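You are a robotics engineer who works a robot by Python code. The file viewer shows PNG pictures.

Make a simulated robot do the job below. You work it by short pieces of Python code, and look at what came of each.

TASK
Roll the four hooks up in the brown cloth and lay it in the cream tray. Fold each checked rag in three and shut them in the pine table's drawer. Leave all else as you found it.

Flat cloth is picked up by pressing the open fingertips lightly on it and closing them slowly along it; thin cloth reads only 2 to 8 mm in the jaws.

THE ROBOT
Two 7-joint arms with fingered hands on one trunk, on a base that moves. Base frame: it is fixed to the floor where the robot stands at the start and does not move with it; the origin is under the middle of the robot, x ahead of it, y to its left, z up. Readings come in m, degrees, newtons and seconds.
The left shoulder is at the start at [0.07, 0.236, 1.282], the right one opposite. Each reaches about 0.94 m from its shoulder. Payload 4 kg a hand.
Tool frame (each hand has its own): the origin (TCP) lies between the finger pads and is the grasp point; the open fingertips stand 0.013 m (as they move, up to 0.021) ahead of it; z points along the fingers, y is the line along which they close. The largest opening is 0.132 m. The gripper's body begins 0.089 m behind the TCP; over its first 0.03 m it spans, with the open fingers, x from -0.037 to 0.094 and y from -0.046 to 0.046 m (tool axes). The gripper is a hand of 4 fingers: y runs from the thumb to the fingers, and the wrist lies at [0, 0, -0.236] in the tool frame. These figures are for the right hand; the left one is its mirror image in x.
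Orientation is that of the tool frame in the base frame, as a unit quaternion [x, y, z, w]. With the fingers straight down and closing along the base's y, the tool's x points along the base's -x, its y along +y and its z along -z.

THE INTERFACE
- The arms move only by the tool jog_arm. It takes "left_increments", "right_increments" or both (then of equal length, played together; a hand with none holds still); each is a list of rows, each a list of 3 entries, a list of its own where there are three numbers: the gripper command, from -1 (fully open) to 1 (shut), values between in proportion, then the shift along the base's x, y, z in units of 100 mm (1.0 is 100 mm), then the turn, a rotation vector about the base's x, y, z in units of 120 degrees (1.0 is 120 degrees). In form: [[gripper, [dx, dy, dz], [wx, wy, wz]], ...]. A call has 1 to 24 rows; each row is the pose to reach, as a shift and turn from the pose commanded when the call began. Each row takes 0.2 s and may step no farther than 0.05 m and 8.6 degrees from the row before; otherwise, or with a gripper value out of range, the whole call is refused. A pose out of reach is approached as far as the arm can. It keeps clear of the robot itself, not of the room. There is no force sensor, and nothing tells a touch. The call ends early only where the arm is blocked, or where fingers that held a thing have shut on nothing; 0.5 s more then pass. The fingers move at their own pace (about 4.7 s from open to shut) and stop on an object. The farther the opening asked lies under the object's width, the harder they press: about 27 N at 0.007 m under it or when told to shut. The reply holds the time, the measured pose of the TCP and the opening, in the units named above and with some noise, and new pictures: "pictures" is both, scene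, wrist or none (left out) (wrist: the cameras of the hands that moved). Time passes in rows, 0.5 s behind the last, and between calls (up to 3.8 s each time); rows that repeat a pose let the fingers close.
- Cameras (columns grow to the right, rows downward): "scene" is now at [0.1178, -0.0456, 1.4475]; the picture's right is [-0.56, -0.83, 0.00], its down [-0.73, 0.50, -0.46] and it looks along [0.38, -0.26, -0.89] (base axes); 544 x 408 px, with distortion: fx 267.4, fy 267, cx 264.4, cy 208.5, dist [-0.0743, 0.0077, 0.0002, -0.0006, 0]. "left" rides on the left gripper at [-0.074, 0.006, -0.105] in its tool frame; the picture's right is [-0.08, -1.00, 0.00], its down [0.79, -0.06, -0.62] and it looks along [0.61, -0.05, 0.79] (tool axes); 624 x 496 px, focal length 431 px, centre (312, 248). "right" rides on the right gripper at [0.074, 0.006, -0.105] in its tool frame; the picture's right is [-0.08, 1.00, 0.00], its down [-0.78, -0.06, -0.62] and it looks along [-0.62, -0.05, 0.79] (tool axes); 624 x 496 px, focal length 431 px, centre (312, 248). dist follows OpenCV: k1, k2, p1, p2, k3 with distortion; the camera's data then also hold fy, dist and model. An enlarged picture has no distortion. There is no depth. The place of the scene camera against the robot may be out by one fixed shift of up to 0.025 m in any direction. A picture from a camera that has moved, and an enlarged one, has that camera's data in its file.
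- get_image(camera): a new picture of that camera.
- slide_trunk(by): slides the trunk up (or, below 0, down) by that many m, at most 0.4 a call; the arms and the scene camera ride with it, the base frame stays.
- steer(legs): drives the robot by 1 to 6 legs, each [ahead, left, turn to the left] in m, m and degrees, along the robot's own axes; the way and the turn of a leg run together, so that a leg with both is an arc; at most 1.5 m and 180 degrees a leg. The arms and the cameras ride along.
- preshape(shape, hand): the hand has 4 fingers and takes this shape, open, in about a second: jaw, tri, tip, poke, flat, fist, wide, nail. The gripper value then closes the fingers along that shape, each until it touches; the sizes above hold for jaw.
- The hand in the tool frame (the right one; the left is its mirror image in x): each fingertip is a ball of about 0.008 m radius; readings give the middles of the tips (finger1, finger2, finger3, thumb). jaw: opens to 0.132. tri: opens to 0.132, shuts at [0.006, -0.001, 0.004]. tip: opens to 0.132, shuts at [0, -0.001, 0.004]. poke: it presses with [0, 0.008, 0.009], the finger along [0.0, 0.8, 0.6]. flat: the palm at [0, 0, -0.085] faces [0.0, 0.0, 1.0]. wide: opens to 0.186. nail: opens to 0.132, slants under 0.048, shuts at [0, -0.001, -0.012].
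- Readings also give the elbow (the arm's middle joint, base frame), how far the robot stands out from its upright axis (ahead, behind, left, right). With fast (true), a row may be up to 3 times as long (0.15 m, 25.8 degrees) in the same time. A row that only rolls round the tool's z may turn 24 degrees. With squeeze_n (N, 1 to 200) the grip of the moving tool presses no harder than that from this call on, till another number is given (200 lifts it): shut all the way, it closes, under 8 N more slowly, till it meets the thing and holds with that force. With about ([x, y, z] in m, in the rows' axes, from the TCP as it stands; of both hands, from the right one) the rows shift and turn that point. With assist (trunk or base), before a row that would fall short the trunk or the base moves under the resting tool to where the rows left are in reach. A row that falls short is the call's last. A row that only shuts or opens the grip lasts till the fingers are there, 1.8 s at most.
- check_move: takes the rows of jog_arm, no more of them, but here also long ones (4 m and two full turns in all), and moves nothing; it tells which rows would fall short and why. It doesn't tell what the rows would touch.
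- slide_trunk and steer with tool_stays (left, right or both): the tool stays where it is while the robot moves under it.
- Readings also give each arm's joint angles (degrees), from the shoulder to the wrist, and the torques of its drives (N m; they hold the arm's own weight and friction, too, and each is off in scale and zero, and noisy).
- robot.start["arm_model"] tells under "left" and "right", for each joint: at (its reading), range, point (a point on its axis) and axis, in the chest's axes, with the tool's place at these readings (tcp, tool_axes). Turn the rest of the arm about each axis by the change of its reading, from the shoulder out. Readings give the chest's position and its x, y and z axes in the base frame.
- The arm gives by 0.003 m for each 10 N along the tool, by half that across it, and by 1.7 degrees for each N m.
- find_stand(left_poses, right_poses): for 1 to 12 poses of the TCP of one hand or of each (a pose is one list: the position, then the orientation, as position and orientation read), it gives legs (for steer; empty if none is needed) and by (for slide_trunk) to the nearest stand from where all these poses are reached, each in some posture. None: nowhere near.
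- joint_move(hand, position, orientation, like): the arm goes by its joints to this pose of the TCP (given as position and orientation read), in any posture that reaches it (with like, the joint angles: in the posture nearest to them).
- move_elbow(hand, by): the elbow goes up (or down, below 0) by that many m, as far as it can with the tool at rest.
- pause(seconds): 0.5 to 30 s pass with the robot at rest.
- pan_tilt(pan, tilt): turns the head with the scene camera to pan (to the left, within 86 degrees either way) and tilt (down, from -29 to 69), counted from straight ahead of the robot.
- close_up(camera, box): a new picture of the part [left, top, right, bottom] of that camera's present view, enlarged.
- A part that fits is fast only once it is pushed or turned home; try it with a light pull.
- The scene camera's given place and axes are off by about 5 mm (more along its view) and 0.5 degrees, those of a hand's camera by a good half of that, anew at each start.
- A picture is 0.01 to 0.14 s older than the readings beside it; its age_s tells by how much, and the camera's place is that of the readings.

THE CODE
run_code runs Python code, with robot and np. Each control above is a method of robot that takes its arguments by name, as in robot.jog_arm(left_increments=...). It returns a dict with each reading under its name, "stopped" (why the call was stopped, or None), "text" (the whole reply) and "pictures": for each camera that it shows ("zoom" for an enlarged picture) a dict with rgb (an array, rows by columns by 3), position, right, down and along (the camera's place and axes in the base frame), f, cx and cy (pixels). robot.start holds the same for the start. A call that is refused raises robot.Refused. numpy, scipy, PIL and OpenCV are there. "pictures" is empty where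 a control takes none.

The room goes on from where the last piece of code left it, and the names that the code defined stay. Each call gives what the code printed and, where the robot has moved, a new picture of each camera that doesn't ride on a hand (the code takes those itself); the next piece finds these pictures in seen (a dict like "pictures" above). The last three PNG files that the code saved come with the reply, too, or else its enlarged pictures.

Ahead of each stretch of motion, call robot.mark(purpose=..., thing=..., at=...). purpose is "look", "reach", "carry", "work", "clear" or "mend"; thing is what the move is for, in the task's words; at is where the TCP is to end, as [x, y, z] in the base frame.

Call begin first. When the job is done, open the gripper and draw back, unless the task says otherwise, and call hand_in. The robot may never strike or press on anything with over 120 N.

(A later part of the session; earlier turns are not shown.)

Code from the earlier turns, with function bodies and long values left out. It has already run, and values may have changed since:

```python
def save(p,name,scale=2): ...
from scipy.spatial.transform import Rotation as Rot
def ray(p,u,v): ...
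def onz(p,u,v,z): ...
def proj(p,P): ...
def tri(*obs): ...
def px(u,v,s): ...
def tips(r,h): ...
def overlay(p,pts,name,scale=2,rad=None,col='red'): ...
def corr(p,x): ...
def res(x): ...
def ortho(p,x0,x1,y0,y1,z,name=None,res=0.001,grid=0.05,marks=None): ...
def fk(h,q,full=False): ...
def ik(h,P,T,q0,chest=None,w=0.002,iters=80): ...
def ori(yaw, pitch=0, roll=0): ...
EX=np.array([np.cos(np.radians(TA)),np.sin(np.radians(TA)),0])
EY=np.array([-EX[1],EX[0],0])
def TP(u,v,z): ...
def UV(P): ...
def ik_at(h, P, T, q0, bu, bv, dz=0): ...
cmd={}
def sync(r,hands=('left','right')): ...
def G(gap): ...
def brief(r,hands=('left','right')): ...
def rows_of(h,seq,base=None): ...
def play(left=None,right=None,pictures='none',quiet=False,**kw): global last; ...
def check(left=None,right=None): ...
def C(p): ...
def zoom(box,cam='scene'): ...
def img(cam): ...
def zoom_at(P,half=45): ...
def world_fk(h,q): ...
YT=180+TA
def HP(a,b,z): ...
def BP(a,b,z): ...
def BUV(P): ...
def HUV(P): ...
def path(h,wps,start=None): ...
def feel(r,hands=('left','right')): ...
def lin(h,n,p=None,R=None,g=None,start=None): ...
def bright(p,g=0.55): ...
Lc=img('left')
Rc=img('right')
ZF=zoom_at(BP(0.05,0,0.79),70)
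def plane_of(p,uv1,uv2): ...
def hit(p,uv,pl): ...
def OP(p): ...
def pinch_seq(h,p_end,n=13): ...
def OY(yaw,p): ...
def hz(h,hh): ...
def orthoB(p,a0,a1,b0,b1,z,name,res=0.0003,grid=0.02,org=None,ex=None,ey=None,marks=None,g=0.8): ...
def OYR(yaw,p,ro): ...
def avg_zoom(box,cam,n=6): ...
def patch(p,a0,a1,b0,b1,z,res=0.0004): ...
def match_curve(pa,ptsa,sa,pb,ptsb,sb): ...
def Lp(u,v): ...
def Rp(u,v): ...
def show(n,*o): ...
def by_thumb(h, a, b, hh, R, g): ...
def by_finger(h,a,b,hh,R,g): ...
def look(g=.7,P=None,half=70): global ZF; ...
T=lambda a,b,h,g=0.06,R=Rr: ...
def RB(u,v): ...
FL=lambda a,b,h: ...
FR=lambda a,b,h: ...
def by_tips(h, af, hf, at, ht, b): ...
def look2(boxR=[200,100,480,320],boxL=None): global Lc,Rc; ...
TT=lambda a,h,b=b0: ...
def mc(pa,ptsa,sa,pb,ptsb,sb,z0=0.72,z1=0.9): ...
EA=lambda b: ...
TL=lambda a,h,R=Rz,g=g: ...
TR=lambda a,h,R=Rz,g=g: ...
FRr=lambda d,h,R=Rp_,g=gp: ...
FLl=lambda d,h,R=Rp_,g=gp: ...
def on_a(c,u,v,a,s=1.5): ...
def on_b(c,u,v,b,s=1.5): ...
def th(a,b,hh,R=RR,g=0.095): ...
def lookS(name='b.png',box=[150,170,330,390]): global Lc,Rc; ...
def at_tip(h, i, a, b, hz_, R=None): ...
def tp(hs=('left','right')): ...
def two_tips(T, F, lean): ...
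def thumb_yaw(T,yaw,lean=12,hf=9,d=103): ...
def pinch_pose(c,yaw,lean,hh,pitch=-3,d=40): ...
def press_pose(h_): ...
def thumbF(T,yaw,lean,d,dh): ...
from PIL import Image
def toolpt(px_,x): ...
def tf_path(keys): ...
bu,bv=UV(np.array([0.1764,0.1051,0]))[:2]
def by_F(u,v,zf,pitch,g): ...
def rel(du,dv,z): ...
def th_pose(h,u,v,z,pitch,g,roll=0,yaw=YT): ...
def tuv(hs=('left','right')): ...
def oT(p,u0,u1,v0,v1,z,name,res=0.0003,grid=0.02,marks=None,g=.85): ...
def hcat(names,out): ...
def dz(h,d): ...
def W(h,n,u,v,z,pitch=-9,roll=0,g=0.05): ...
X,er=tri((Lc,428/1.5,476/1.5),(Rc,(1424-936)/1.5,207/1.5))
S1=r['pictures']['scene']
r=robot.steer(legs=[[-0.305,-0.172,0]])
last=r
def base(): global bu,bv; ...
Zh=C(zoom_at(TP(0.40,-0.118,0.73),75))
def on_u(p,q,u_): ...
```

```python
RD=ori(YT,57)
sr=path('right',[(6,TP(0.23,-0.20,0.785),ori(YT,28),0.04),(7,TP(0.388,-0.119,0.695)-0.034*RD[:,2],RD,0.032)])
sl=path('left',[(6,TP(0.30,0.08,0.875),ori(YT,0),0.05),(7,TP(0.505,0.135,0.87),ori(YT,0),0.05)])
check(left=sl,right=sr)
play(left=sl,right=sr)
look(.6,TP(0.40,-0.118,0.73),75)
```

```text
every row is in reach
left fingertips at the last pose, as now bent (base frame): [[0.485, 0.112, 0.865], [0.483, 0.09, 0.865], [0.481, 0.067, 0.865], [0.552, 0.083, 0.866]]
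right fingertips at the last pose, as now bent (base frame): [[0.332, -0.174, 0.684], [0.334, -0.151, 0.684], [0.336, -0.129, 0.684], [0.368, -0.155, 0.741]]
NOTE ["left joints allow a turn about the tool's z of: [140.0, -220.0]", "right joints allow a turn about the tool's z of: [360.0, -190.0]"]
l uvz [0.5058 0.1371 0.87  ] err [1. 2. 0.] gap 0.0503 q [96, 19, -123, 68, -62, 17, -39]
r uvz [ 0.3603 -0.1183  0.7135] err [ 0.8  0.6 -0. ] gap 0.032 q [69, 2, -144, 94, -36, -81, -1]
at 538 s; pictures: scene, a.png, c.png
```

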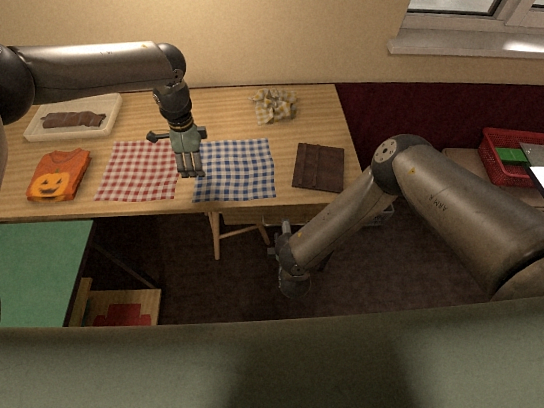

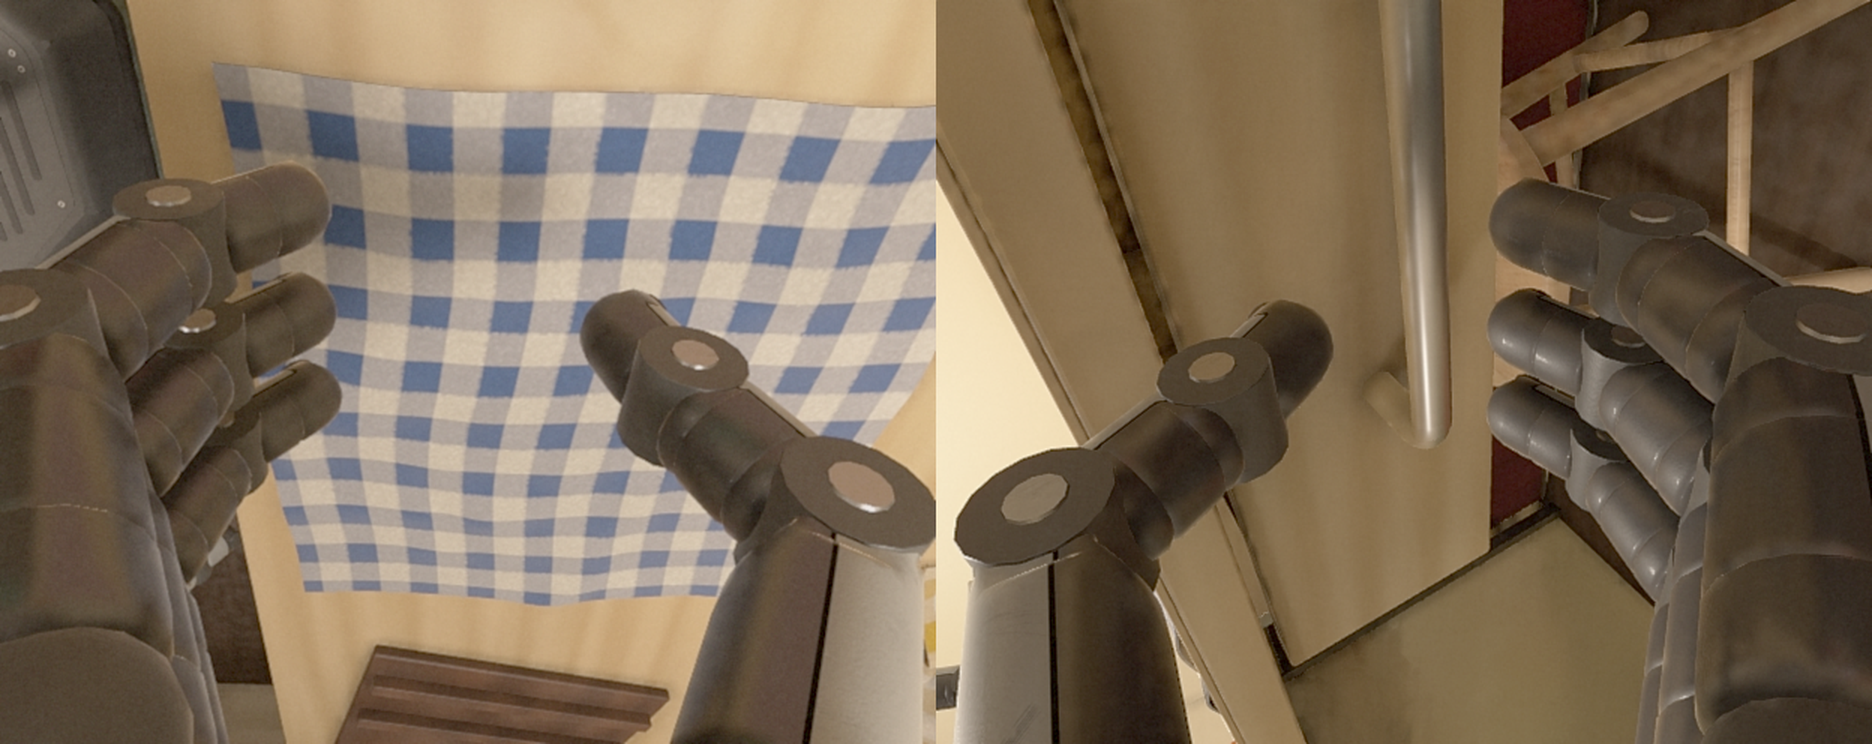

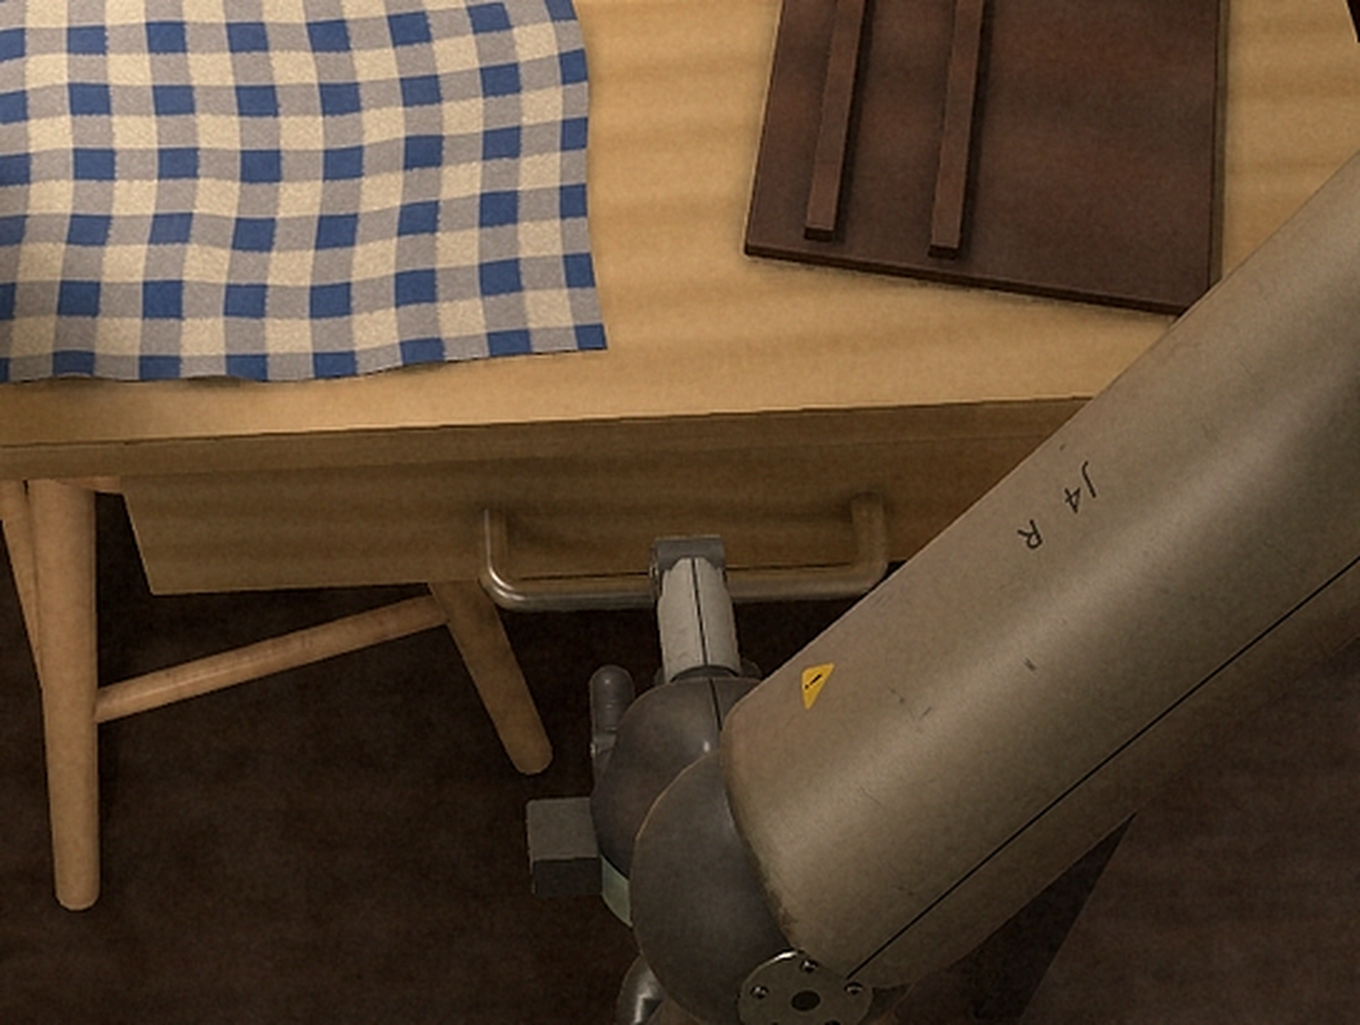

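```python
X,er=tri((Rc,(1431-936)/1.5,428/1.5),(ZF,*px(503,596,2.5)));print(np.round(UV(X)*1000,1),er)
X2,er=tri((Rc,(1385-936)/1.5,385/1.5),(ZF,*px(495,514,2.5)));print('post',np.round(UV(X2)*1000,1),er)
P,R=cmd['right']
for v in (-0.06,-0.12,-0.15):print(np.round(np.array(proj(Rc,TP(UV(X)[0],v,X[2])))*1.5+[936,0]), np.round(R.T@(TP(UV(X)[0],v,X[2])-P)*1000,1))
X3,er=tri((Rc,(1487-936)/1.5,551/1.5),(ZF,*px(153,594,2.5)));print('front lower left',np.round(UV(X3)*1000,1),er)
```

```text
[392.9 -55.  687.8] [0.0002, 0.0002]
post [425.8 -52.6 686.8] [0.0021, 0.0021]
[[1431.  416.]] [-59.    3.3  42.1]
[[1419.  236.]] [ 1.   3.3 42.1]
[[1410.  112.]] [31.   3.3 42.1]
front lower left [425.9  80.4 639.5] [0.0004, 0.0004]
at 538 s; pictures: none, as the robot has not moved
```

```python
P,R=cmd['right'];PH=P+R@np.array([0,0.003,0.0435])
s=path('right',[(4,PH,None,0.026)]);s+=lin('right',4,PH,None,0.0,start=s[-1]);s+=[s[-1]]
play(right=s,squeeze_n=20);feel(last,['right'])
robot.mark(purpose='work',thing="the pine table's drawer (pulling it open)",at=(PH-0.25*EX).tolist())
s=path('right',[(3,PH-0.02*EX,None,None),(6,PH-0.12*EX,None,None)])
play(right=s,squeeze_n=20);feel(last,['right'])
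look(.6,TP(0.35,-0.118,0.70),95)
```

```text
NOTE ["right joints allow a turn about the tool's z of: [350.0, -140.0]"]
r uvz [ 0.3975 -0.1186  0.6877] err [3.2 0.1 0.4] gap 0.005 q [67, 6, -147, 87, 0, -76, -33]
r tq [15.63, -2.09, 4.27, 1.88, 0.25, -0.38, -0.02] tips [[6.0, 1.5], [9.0, 3.8], [4.6, 1.6], [-3.6, -0.3]]
NOTE ["right joints allow a turn about the tool's z of: [300.0, -30.0]"]
r uvz [ 0.2769 -0.1182  0.6883] err [2.6 0.5 1. ] gap 0.0 q [7, 22, -89, 90, 71, -36, -152]
r tq [2.0, -0.92, 0.31, 3.95, 0.41, 0.2, -0.03] tips [[-1.2, 0.9], [11.4, 5.3], [-2.4, 0.6], [-0.7, -0.3]]
at 546 s; pictures: scene, a.png, c.png
```

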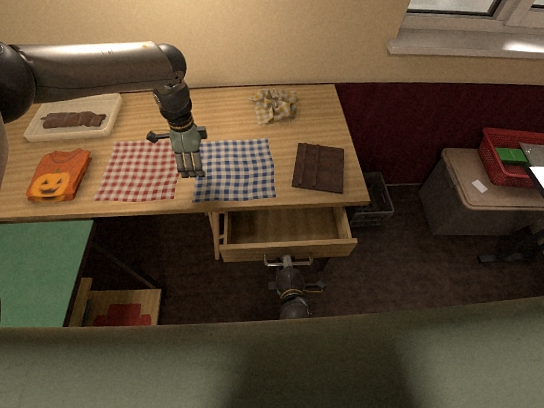

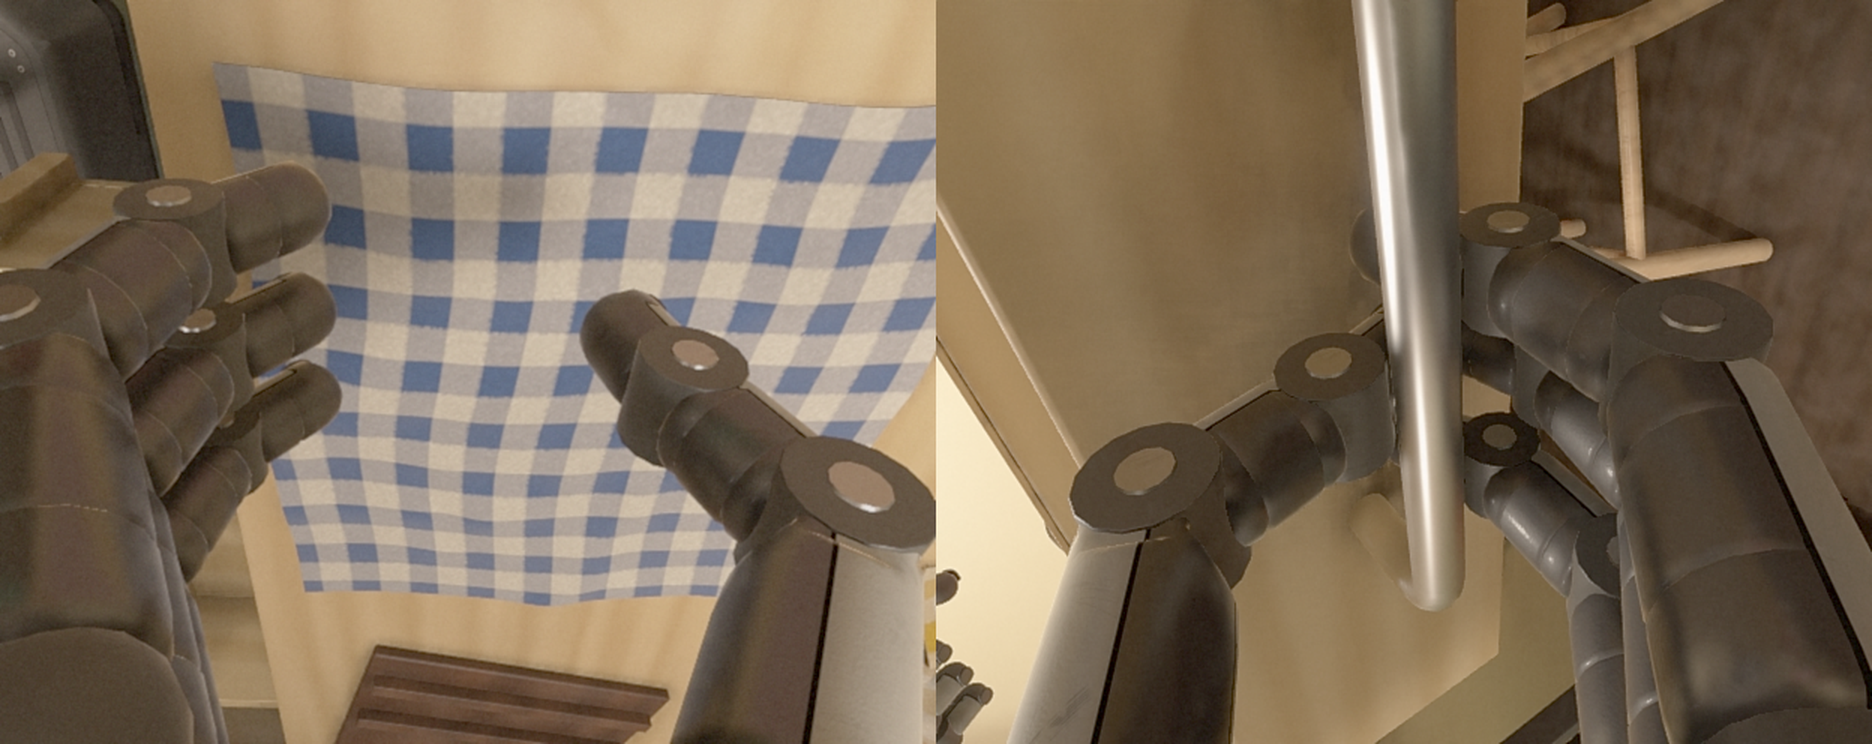

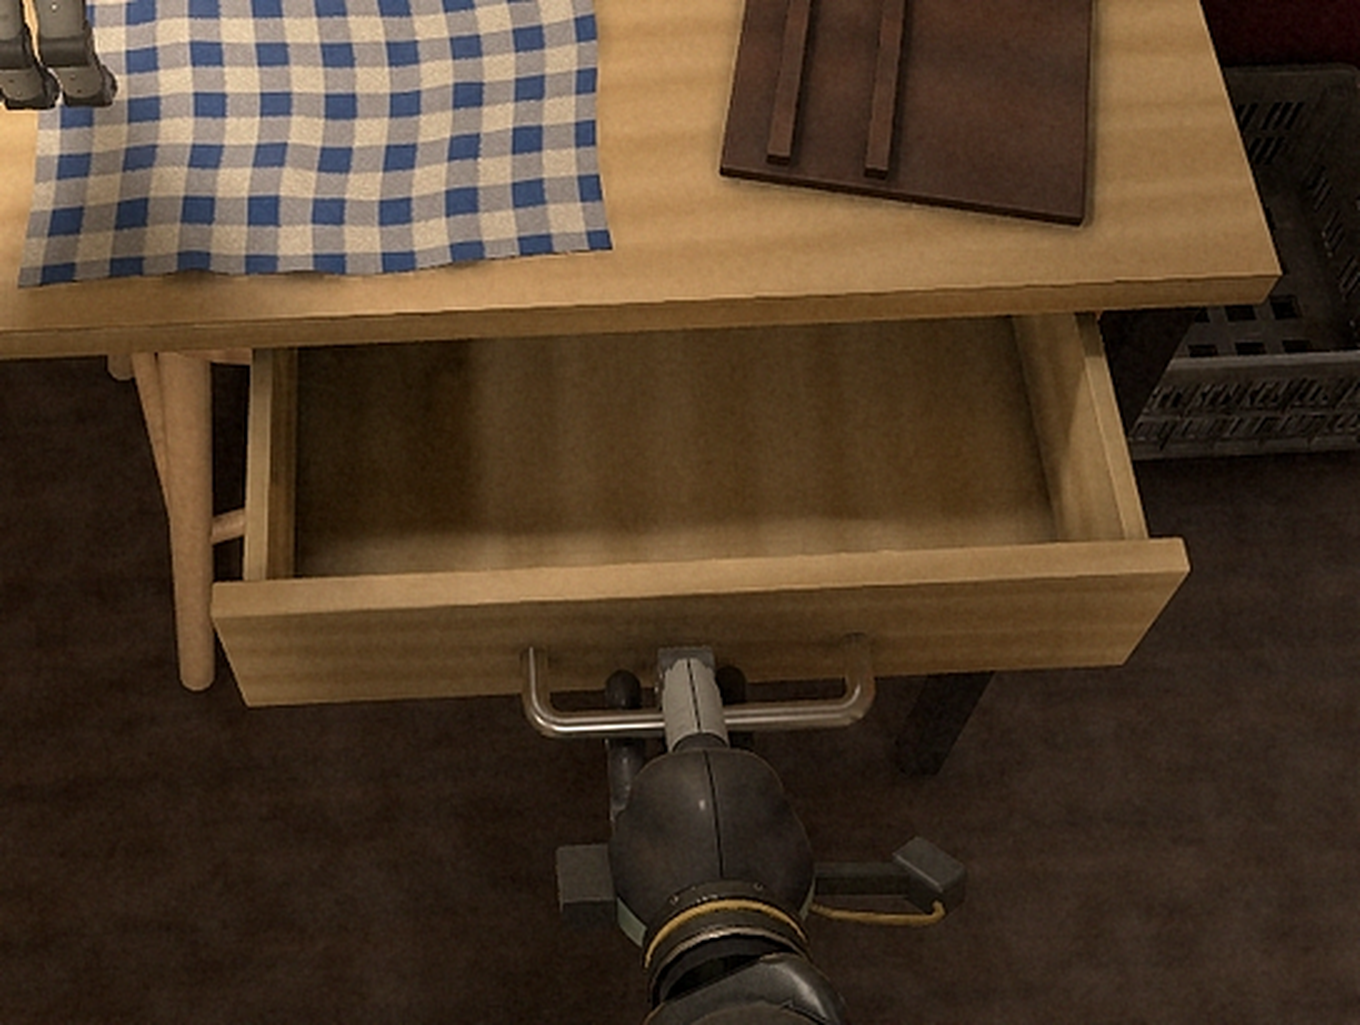

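```python
s=path('right',[(6,PH-0.215*EX,None,None)])
check(right=s)
play(right=s,squeeze_n=20);feel(last,['right'])
look(.6,TP(0.33,-0.118,0.70),95)
```

```text
every row is in reach
right fingertips at the last pose, as now bent (base frame): [[0.167, -0.158, 0.688], [0.166, -0.135, 0.675], [0.172, -0.112, 0.689], [0.168, -0.135, 0.688]]
NOTE ["right joints allow a turn about the tool's z of: [240.0, -10.0]"]
r uvz [ 0.1823 -0.118   0.6881] err [3.  0.7 0.8] gap 0.0 q [-10, 21, -81, 94, 74, -22, -161]
r tq [-3.38, -1.41, -1.86, 3.92, 0.14, 0.37, 0.0] tips [[-1.2, 0.9], [11.8, 6.1], [-2.4, 0.6], [-0.7, -0.3]]
at 548 s; pictures: scene, a.png, c.png
```

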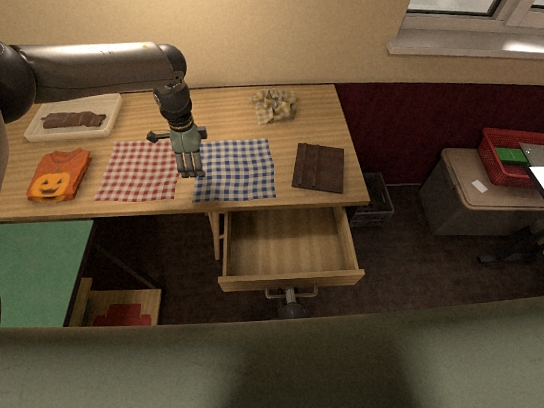

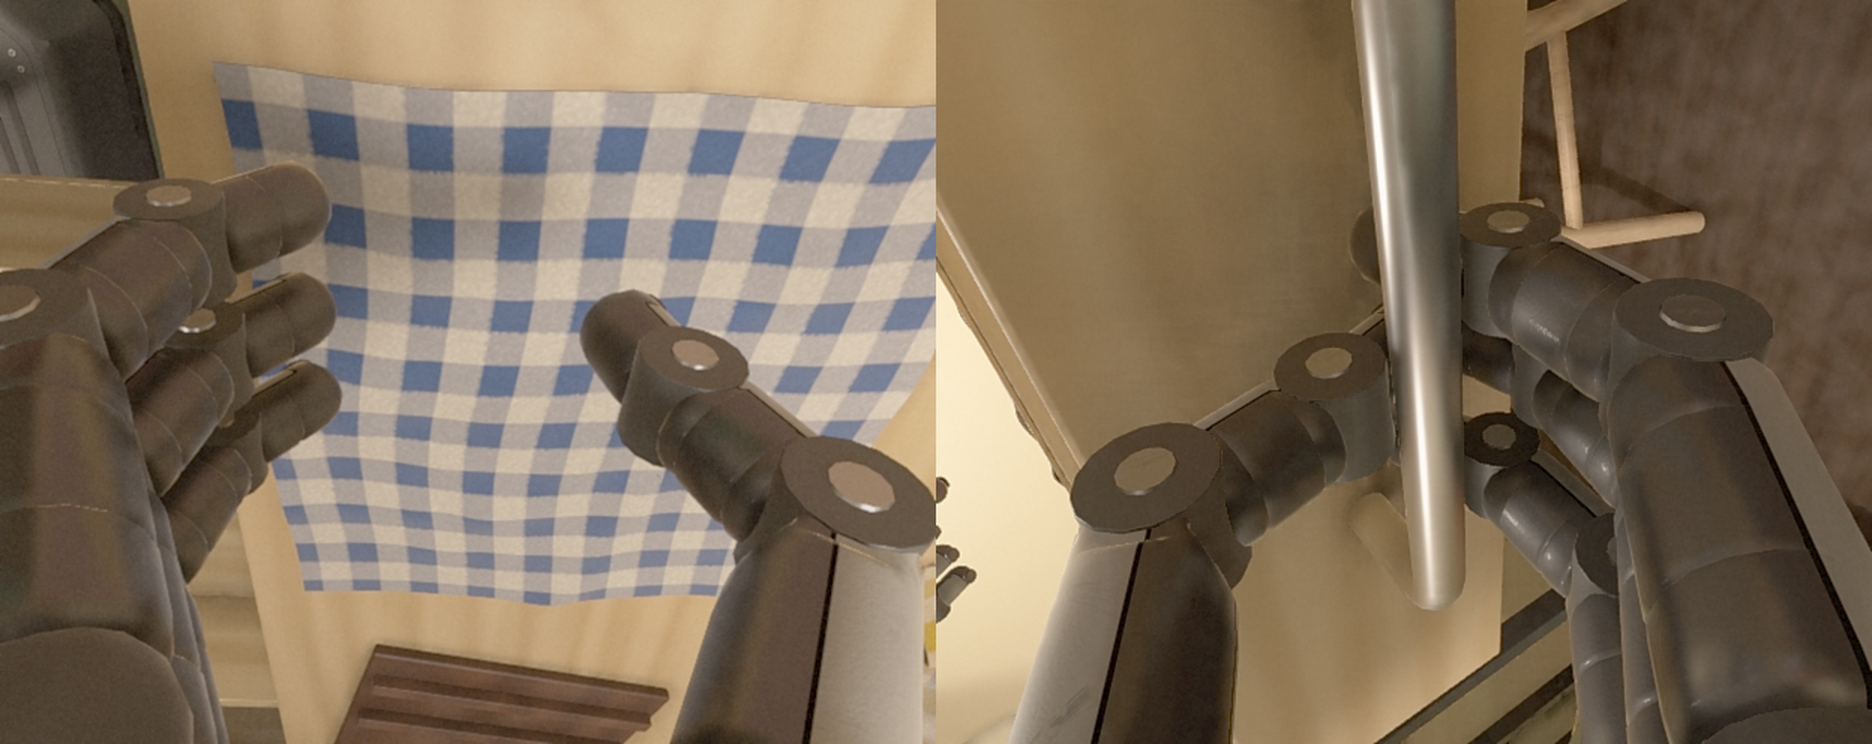

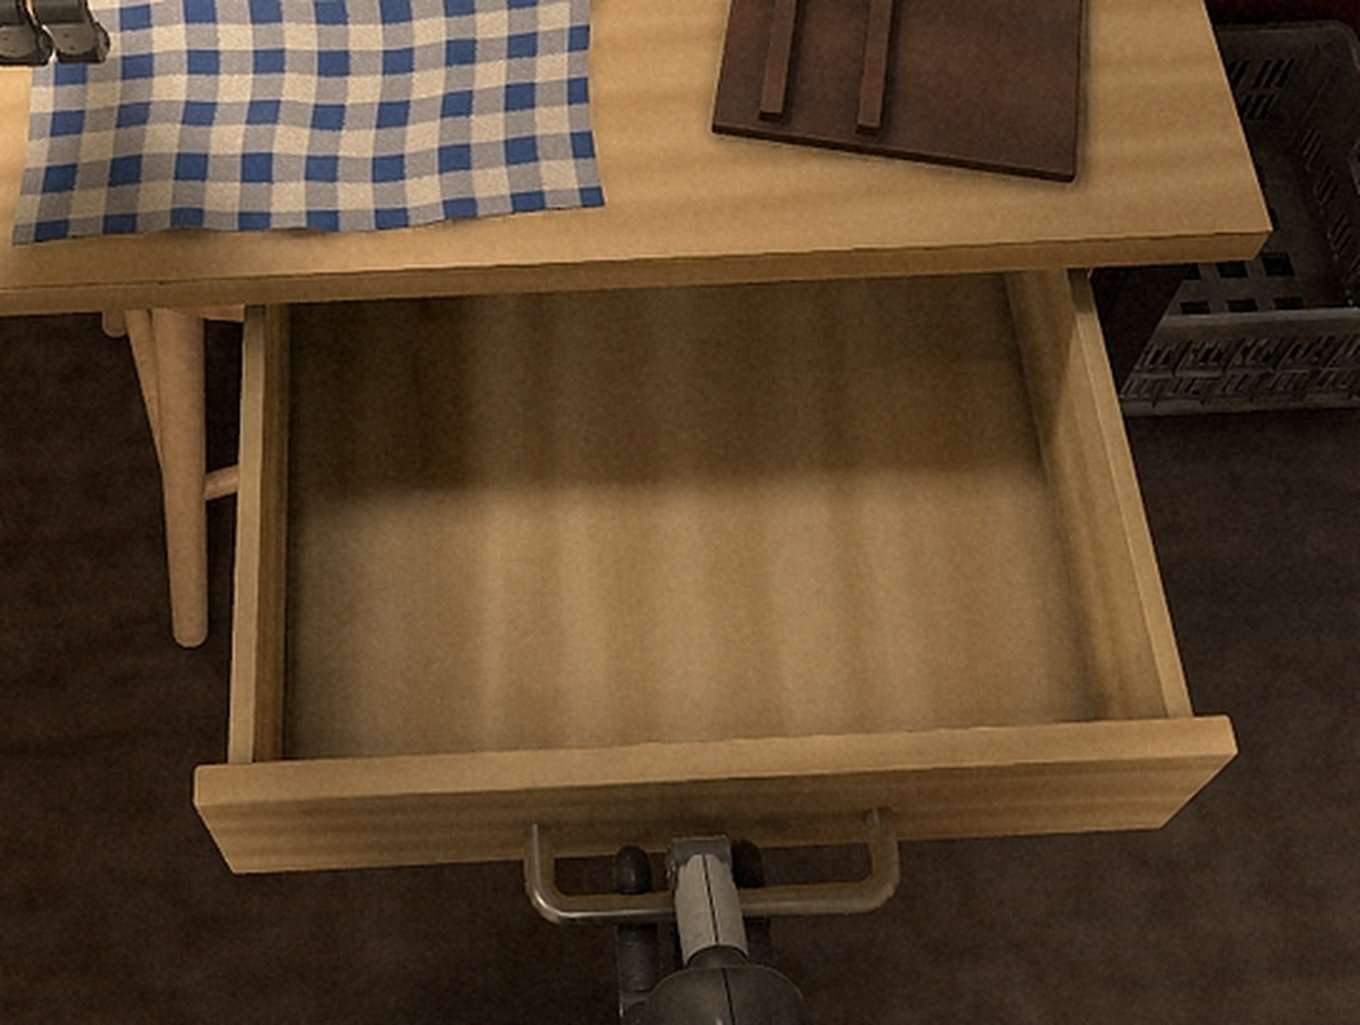

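```python
s=lin('right',6,PH-0.252*EX)
check(right=s+lin('right',5,PH-0.285*EX,start=s[-1]))
play(right=s,squeeze_n=20);feel(last,['right'])
e_=(np.array(last['right_position'])-cmd['right'][0])@EX
if e_<0.0045:
    s=lin('right',6,PH-0.282*EX);play(right=s,squeeze_n=20);feel(last,['right'])
look(.6,TP(0.30,-0.118,0.70),100)
```

```text
right hand would fall short: row 8, 9, 10, 11 (row 8: the arm would meet the robot's body; short by 0.006 m and 0.0 degrees; another posture of the arm reaches the last pose; with assist the robot looks for a place from which the rows are in reach)
right fingertips at the last pose, as now bent (base frame): [[0.097, -0.151, 0.688], [0.097, -0.128, 0.675], [0.102, -0.106, 0.689], [0.099, -0.128, 0.688]]
NOTE ["right joints allow a turn about the tool's z of: [110.0, -10.0]"]
r uvz [ 0.1453 -0.1179  0.6877] err [3.1 0.8 0.4] gap 0.0 q [-16, 21, -79, 94, 74, -16, -163]
r tq [-5.18, -1.47, -2.71, 3.64, 0.3, 0.26, -0.01] tips [[-1.2, 0.9], [11.8, 6.1], [-2.4, 0.6], [-0.7, -0.3]]
NOTE ["right hand out of reach, approached as far as the arm can: row 3 (row 3: the arm would meet the robot's body; short by 0.007 m and 0.0 degrees)", "right joints allow a turn about the tool's z of: [50.0, -10.0]"]
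r uvz [ 0.1382 -0.118   0.6877] err [25.8 -1.5  0.4] gap 0.0 q [-18, 20, -78, 94, 73, -15, -164]
r tq [-6.57, 0.13, -3.18, 3.79, 0.41, 0.13, 0.01] tips [[-1.2, 0.9], [11.8, 6.1], [-2.4, 0.6], [-1.1, 0.8]]
at 550 s; pictures: scene, a.png, c.png
```

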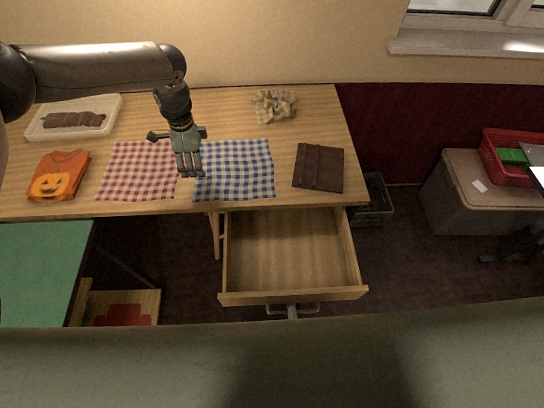

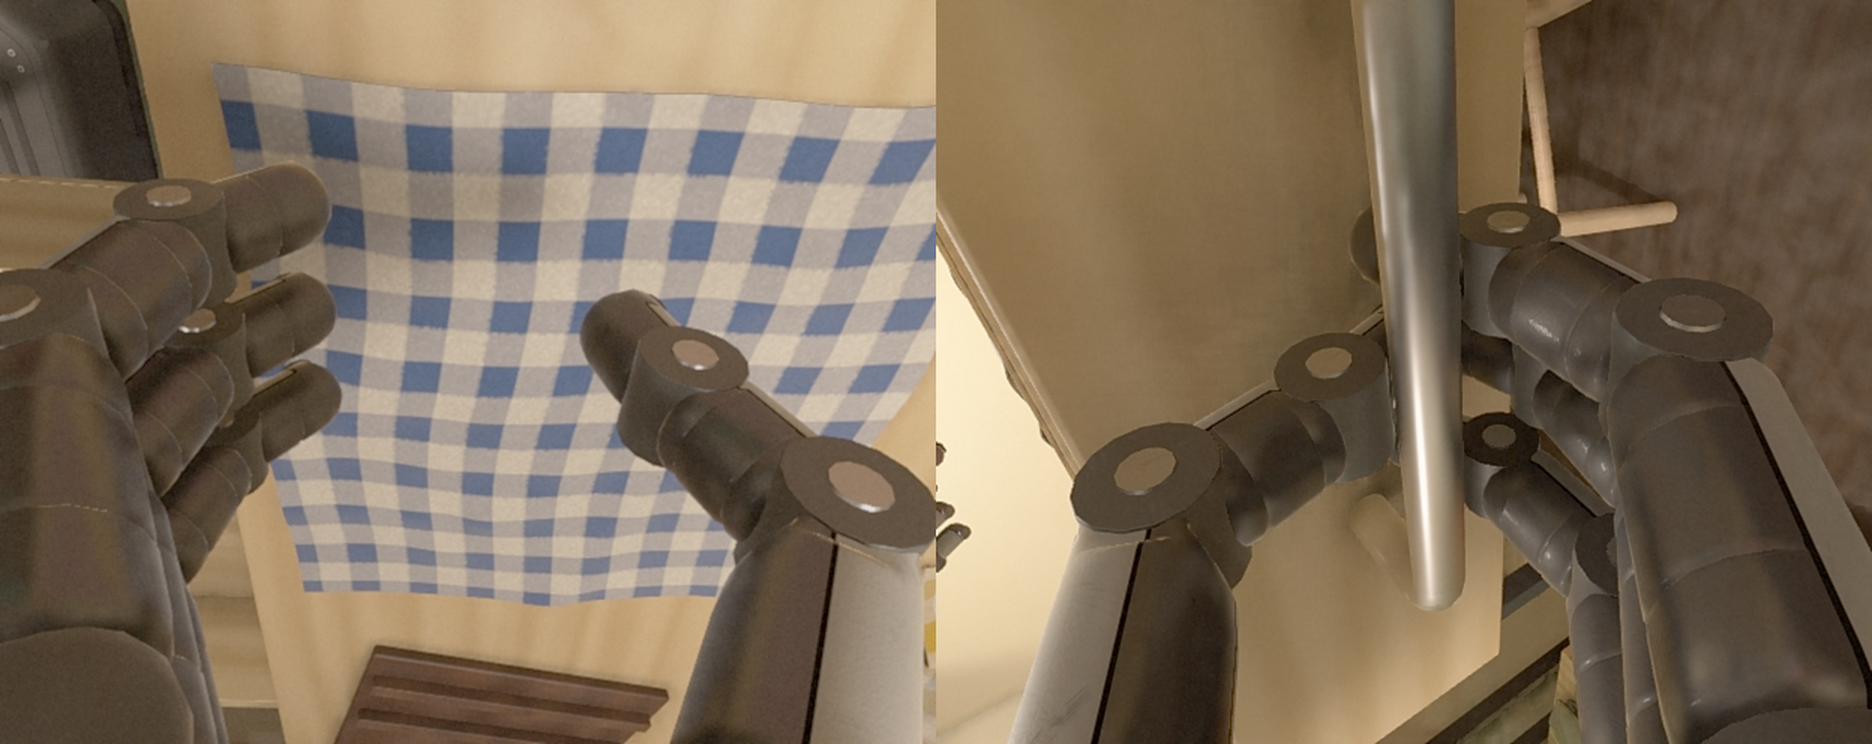

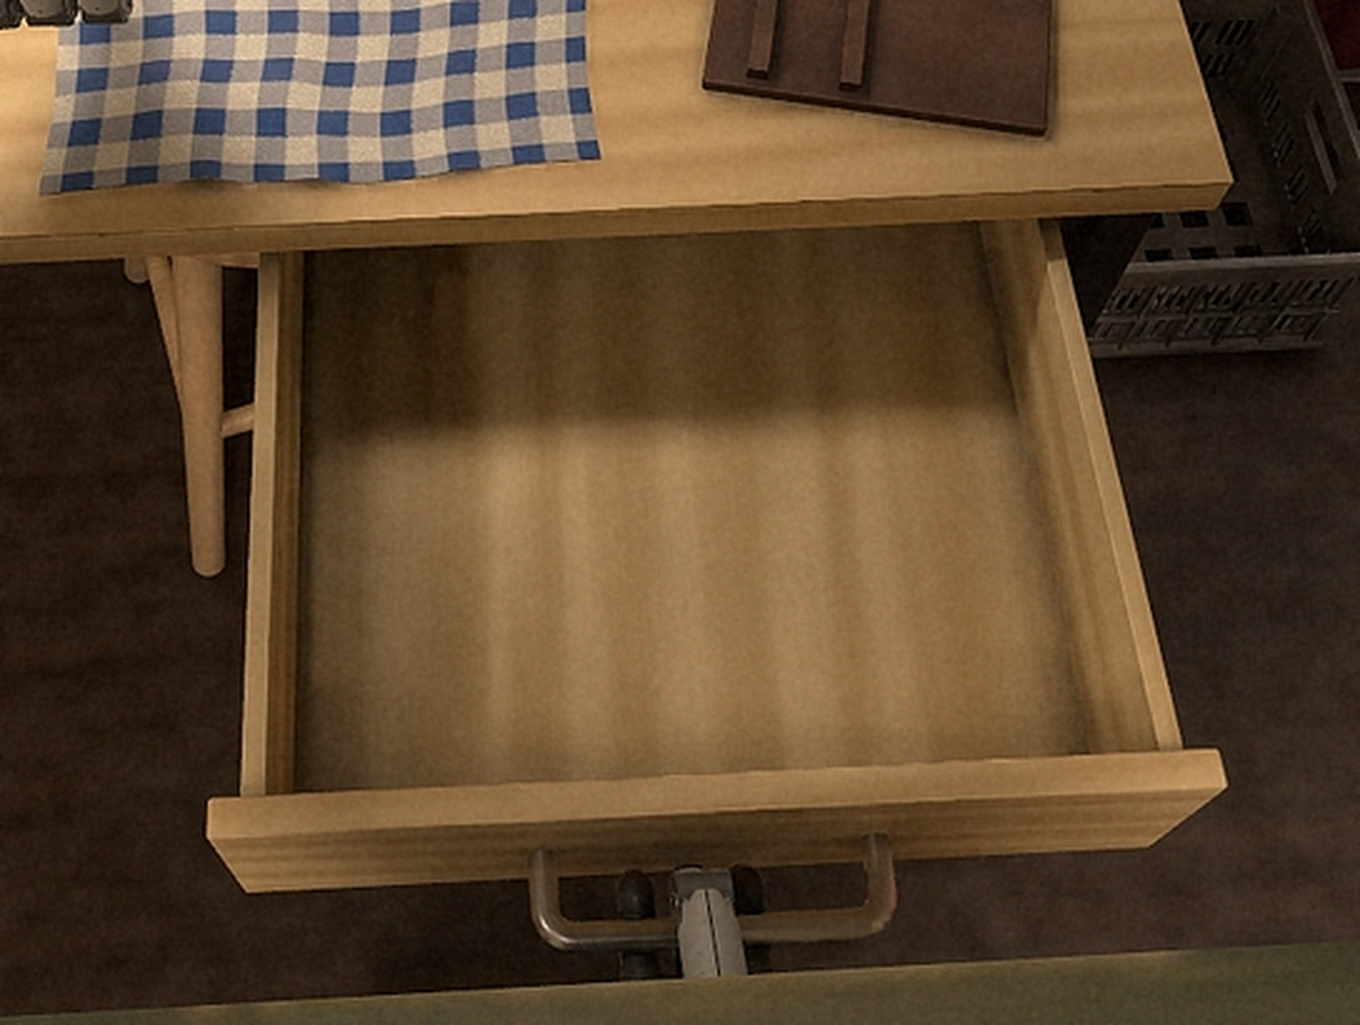

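```python
sync(last,['right'])
def on_v(p,q,v_):
    o,d=ray(p,*q);t=(v_-o@EY)/(d@EY);return np.round(UV(o+d*t)*1000)
Q=lambda x,y:px(x,y,2.5)
print('bar',on_v(ZF,Q(560,941),-0.06) ,np.round(UV(onz(ZF,*Q(620,938),0.688))*1000),np.round(UV(onz(ZF,*Q(541,856),0.688))*1000))
for z in (0.745,0.755):
    print(z,[np.round(UV(onz(ZF,*Q(*q),z))*1000).tolist() for q in [(207,835),(210,799),(1226,785),(1217,749)]])
print('bottom',[np.round(UV(onz(ZF,*Q(*q),0.6395))*1000).tolist() for q in [(248,892),(1148,847)]])
for z in (0.73,0.74,0.75):
    print('walls',z,[np.round(UV(onz(ZF,*Q(*q),z))*1000).tolist() for q in [(241,796),(265,795),(281,256),(1160,750),(1183,749),(1048,262)]])
for z in (0.64,0.65,0.66):
    print('floor',z,[np.round(UV(onz(ZF,*Q(*q),z))*1000).tolist() for q in [(293,792),(304,256),(1088,752),(981,226)]])
```

```text
bar [154. -60. 440.] [114. -80. 688.] [148. -50. 688.]
0.745 [[152.0, 82.0, 745.0], [166.0, 82.0, 745.0], [149.0, -323.0, 745.0], [163.0, -323.0, 745.0]]
0.755 [[149.0, 81.0, 755.0], [163.0, 80.0, 755.0], [147.0, -319.0, 755.0], [161.0, -319.0, 755.0]]
bottom [[150.0, 81.0, 640.0], [147.0, -322.0, 640.0]]
walls 0.73 [[170.0, 72.0, 730.0], [170.0, 62.0, 730.0], [424.0, 60.0, 730.0], [168.0, -305.0, 730.0], [168.0, -315.0, 730.0], [400.0, -307.0, 730.0]]
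walls 0.74 [[167.0, 70.0, 740.0], [167.0, 60.0, 740.0], [418.0, 59.0, 740.0], [165.0, -302.0, 740.0], [165.0, -311.0, 740.0], [394.0, -303.0, 740.0]]
walls 0.75 [[165.0, 69.0, 750.0], [165.0, 59.0, 750.0], [412.0, 57.0, 750.0], [163.0, -298.0, 750.0], [163.0, -307.0, 750.0], [389.0, -300.0, 750.0]]
floor 0.64 [[192.0, 62.0, 640.0], [477.0, 60.0, 640.0], [191.0, -304.0, 640.0], [475.0, -308.0, 640.0]]
floor 0.65 [[190.0, 60.0, 650.0], [471.0, 59.0, 650.0], [188.0, -301.0, 650.0], [469.0, -304.0, 650.0]]
floor 0.66 [[188.0, 59.0, 660.0], [465.0, 57.0, 660.0], [186.0, -298.0, 660.0], [463.0, -301.0, 660.0]]
at 550 s; pictures: none, as the robot has not moved
```

```python
print(last['right_elbow'],last['right_joint angles'])
P,R=cmd['right']
def leave(P,R):
    s=lin('right',4,P,R,0.03,start=(P,R,0.0))
    s+=path('right',[(3,P-0.028*EX+[0,0,0.02],ori(YT,50),0.034),(4,P-0.055*EX+[0,0,0.085]-0.02*EY,ori(YT,28),0.04),(5,TP(0.22,-0.13,0.86),ori(YT,8),0.05),(8,TP(0.505,-0.06,0.85),ori(YT,0),0.05)],start=s[-1])
    return s
check(right=leave(P,R))
```

```text
[-0.1988, -0.3589, 0.96] [-18.3, 20.4, -77.5, 94.4, 73.4, -14.7, -163.5]
right hand would fall short: row 6, 7, 8, 9, 10, 11, 12, 13, 14, 15, 16, 17, 18, 19, 20, 21, 22 (row 6: the arm would meet the robot's body; short by 0.012 m and 2.0 degrees; another posture of the arm reaches the last pose; with assist the robot looks for a place from which the rows are in reach)
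right fingertips at the last pose, as now bent (base frame): [[0.493, -0.132, 0.849], [0.483, -0.108, 0.844], [0.499, -0.086, 0.849], [0.495, -0.109, 0.849]]
at 550 s; pictures: scene
```

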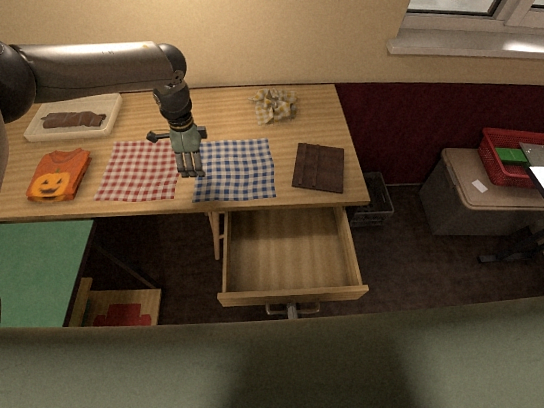

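```python
r=robot.move_elbow(hand='right',by=0.2);last=r;print(r['stopped'],r['right_elbow'],r['right_joint angles'],np.round(UV(np.array(r['right_position'])),4));sync(r,['right'])
P,R=cmd['right']
check(right=lin('right',4,P-0.025*EX)+leave(P-0.025*EX,R))
```

```text
None [-0.22, -0.351, 0.966] [-22.6, 19.2, -71.4, 95.2, 68.9, -11.4, -165.7] [ 0.1374 -0.1181  0.6878]
right hand would fall short: row 1, 2, 3, 4, 5, 6, 7, 8, 9, 10, 11, 12, 13, 14, 15, 16, 17, 18, 19, 20, 21, 22, 23 (row 1: the arm would meet the robot's body; short by 0.006 m and 0.0 degrees; another posture of the arm reaches the last pose; with assist the robot looks for a place from which the rows are in reach)
right fingertips at the last pose, as now bent (base frame): [[0.494, -0.132, 0.849], [0.484, -0.108, 0.844], [0.499, -0.086, 0.849], [0.496, -0.109, 0.85]]
at 551 s; pictures: scene
```

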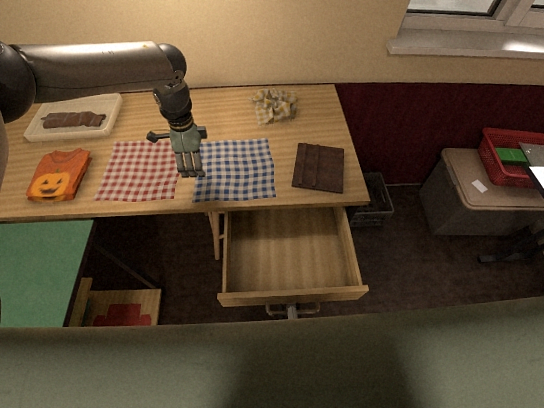

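```python
def yawed(R,a): return Rot.from_euler('z',a,degrees=True).as_matrix()@R
def leave2(a,dv,p1):
    s=lin('right',5,P,R,0.032)
    s+=path('right',[(3,P-0.012*EX+[0,0,0.008]+dv*0.6*EY,yawed(ori(YT,55),a*0.6),0.034),(3,P-0.040*EX+[0,0,0.024]+dv*EY,yawed(ori(YT,p1),a),0.036),(4,P-0.055*EX+[0,0,0.09]+(dv-0.03)*EY,yawed(ori(YT,28),a),0.04),(4,TP(0.2,-0.17,0.86),ori(YT,8),0.05),(5,TP(0.40,-0.1,0.86),ori(YT,0),0.05)],start=s[-1])
    return s
for a,dv,p1 in [(0,-0.02,48),(12,-0.015,50),(22,-0.015,50)]:
    print(a,dv,p1);check(right=leave2(a,dv,p1))
```

```text
0 -0.02 48
right hand would fall short: row 7, 8, 9, 10, 11, 12, 13, 14, 15, 16, 17, 18, 19, 20, 21, 22, 23, 24 (row 7: the arm would meet the robot's body; short by 0.007 m and 1.0 degrees; another posture of the arm reaches the last pose; with assist the robot looks for a place from which the rows are in reach)
right fingertips at the last pose, as now bent (base frame): [[0.385, -0.161, 0.859], [0.376, -0.137, 0.854], [0.391, -0.116, 0.859], [0.388, -0.139, 0.86]]
12 -0.015 50
right hand would fall short: row 13, 14, 15, 16, 17, 18, 19, 20, 21, 22, 23, 24 (row 13: joint 5, 7 at its end (1 is at the shoulder); short by 0.005 m and 1.0 degrees; another posture of the arm reaches the last pose; with assist the robot looks for a place from which the rows are in reach)
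right fingertips at the last pose, as now bent (base frame): [[0.385, -0.161, 0.859], [0.376, -0.137, 0.854], [0.391, -0.116, 0.859], [0.388, -0.139, 0.86]]
22 -0.015 50
right hand would fall short: row 15, 16, 17, 18, 19, 20, 21, 22, 23, 24 (row 15: joint 5, 7 at its end (1 is at the shoulder); short by 0.021 m and 6.0 degrees; another posture of the arm reaches the last pose; with assist the robot looks for a place from which the rows are in reach)
right fingertips at the last pose, as now bent (base frame): [[0.385, -0.161, 0.859], [0.376, -0.137, 0.854], [0.391, -0.116, 0.859], [0.388, -0.139, 0.86]]
at 551 s; pictures: scene
```

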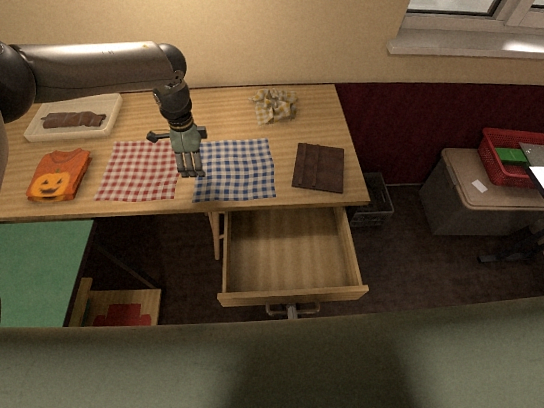

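```python
q_up=[91,10,-124,70,-60,15,-25]
s=path('right',[(5,P-0.010*EX+[0,0,0.005]-0.008*EY,yawed(R,9),0.03),(3,P-0.042*EX+[0,0,0.026]-0.017*EY,yawed(ori(YT,54),16),0.036),(4,P-0.052*EX+[0,0,0.105]-0.04*EY,yawed(ori(YT,54),16),0.04)])
s2=path('right',[(4,TP(0.20,-0.15,0.85),yawed(ori(YT,54),10),0.045),(6,TP(0.42,-0.10,0.86),ori(YT,40),0.05),(6,TP(0.505,-0.06,0.86),ori(YT,0),0.05)],start=s[-1])
check(right=s);check(right=s+s2)
```

```text
right hand would fall short: row 12 (row 12: joint 5, 7 at its end (1 is at the shoulder); short by 0.01 m and 1.0 degrees; another posture of the arm reaches the last pose; with assist the robot looks for a place from which the rows are in reach)
right fingertips at the last pose, as now bent (base frame): [[0.073, -0.188, 0.793], [0.066, -0.166, 0.78], [0.066, -0.143, 0.794], [0.068, -0.165, 0.793]]
right hand would fall short: row 10, 11, 12, 13, 14, 15, 16, 17 (row 10: joint 5, 7 at its end (1 is at the shoulder); short by 0.012 m and 0.0 degrees; another posture of the arm reaches the last pose; with assist the robot looks for a place from which the rows are in reach)
right fingertips at the last pose, as now bent (base frame): [[0.494, -0.132, 0.859], [0.484, -0.108, 0.854], [0.499, -0.086, 0.859], [0.496, -0.109, 0.86]]
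at 551 s; pictures: scene
```

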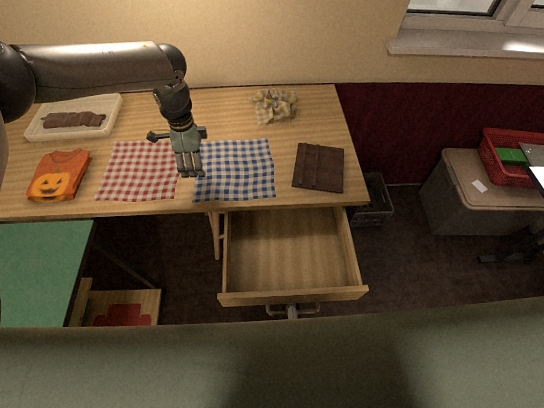

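```python
def rolled(R,a): return R@Rot.from_euler('z',a,degrees=True).as_matrix()
for ro,p2 in ((20,60),(35,65)):
    s=path('right',[(5,P-0.010*EX+[0,0,0.005]-0.008*EY,yawed(R,9),0.03),(3,P-0.042*EX+[0,0,0.026]-0.017*EY,yawed(ori(YT,54),16),0.036),(5,P-0.052*EX+[0,0,0.115]-0.04*EY,rolled(yawed(ori(YT,p2),16),ro),0.04)])
    s2=path('right',[(4,TP(0.22,-0.15,0.85),rolled(yawed(ori(YT,p2),10),ro),0.045),(5,TP(0.42,-0.10,0.86),rolled(ori(YT,45),ro/2),0.05),(7,TP(0.505,-0.06,0.86),ori(YT,0),0.05)],start=s[-1])
    print(ro);check(right=s);check(right=s+s2)
```

```text
20
every row is in reach
right fingertips at the last pose, as now bent (base frame): [[0.069, -0.188, 0.796], [0.067, -0.162, 0.791], [0.07, -0.144, 0.81], [0.068, -0.166, 0.803]]
every row is in reach
right fingertips at the last pose, as now bent (base frame): [[0.494, -0.132, 0.859], [0.484, -0.108, 0.854], [0.499, -0.086, 0.859], [0.496, -0.109, 0.86]]
35
every row is in reach
right fingertips at the last pose, as now bent (base frame): [[0.067, -0.185, 0.791], [0.068, -0.159, 0.792], [0.072, -0.147, 0.815], [0.068, -0.166, 0.803]]
every row is in reach
right fingertips at the last pose, as now bent (base frame): [[0.494, -0.132, 0.859], [0.484, -0.108, 0.854], [0.499, -0.086, 0.859], [0.496, -0.109, 0.86]]
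at 551 s; pictures: scene
```

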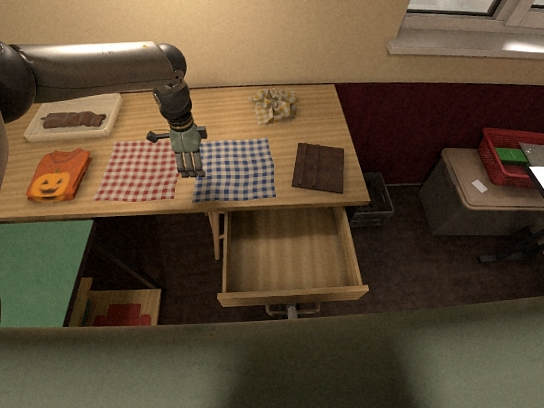

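```python
robot.mark(purpose='clear',thing="handle of the pine table's drawer",at=(P-0.052*EX+[0,0,0.115]-0.04*EY).tolist())
s=path('right',[(6,P-0.011*EX+[0,0,0.003]-0.008*EY,yawed(R,9),0.034),(3,P-0.042*EX+[0,0,0.018]-0.017*EY,yawed(ori(YT,54),16),0.04),(5,P-0.052*EX+[0,0,0.115]-0.04*EY,rolled(yawed(ori(YT,60),16),22),0.045)])
check(right=s)
play(right=s,squeeze_n=10)
if abs(np.array(last['right_position'])-cmd['right'][0]).max()<0.006:
    robot.mark(purpose='reach',thing='the blue checked rag',at=TP(0.51,-0.06,0.797).tolist())
    s2=path('right',[(4,TP(0.22,-0.15,0.85),rolled(yawed(ori(YT,60),10),22),0.05),(5,TP(0.41,-0.10,0.865),rolled(ori(YT,45),10),0.05),(7,TP(0.505,-0.06,0.86),ori(YT,0),0.05)])
    check(right=s2);play(right=s2)
look(.75,TP(0.45,-0.03,0.75),110)
```

```text
every row is in reach
right fingertips at the last pose, as now bent (base frame): [[0.069, -0.187, 0.795], [0.067, -0.161, 0.791], [0.07, -0.144, 0.811], [0.068, -0.166, 0.803]]
NOTE ["right joints allow a turn about the tool's z of: [330.0, -20.0]"]
r uvz [ 0.083  -0.1585  0.8025] err [-2.4 -0.2 -0.3] gap 0.044 q [-24, 45, -85, 124, 70, -7, -154]
every row is in reach
right fingertips at the last pose, as now bent (base frame): [[0.463, -0.129, 0.855], [0.465, -0.106, 0.855], [0.468, -0.083, 0.855], [0.527, -0.112, 0.856]]
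NOTE ["right joints allow a turn about the tool's z of: [130.0, -20.0]"]
r uvz [ 0.5027 -0.0599  0.8598] err [-2.2  0.3 -0.2] gap 0.0495 q [39, -14, -21, 63, 13, -104, -169]
at 559 s; pictures: scene, a.png, c.png
```

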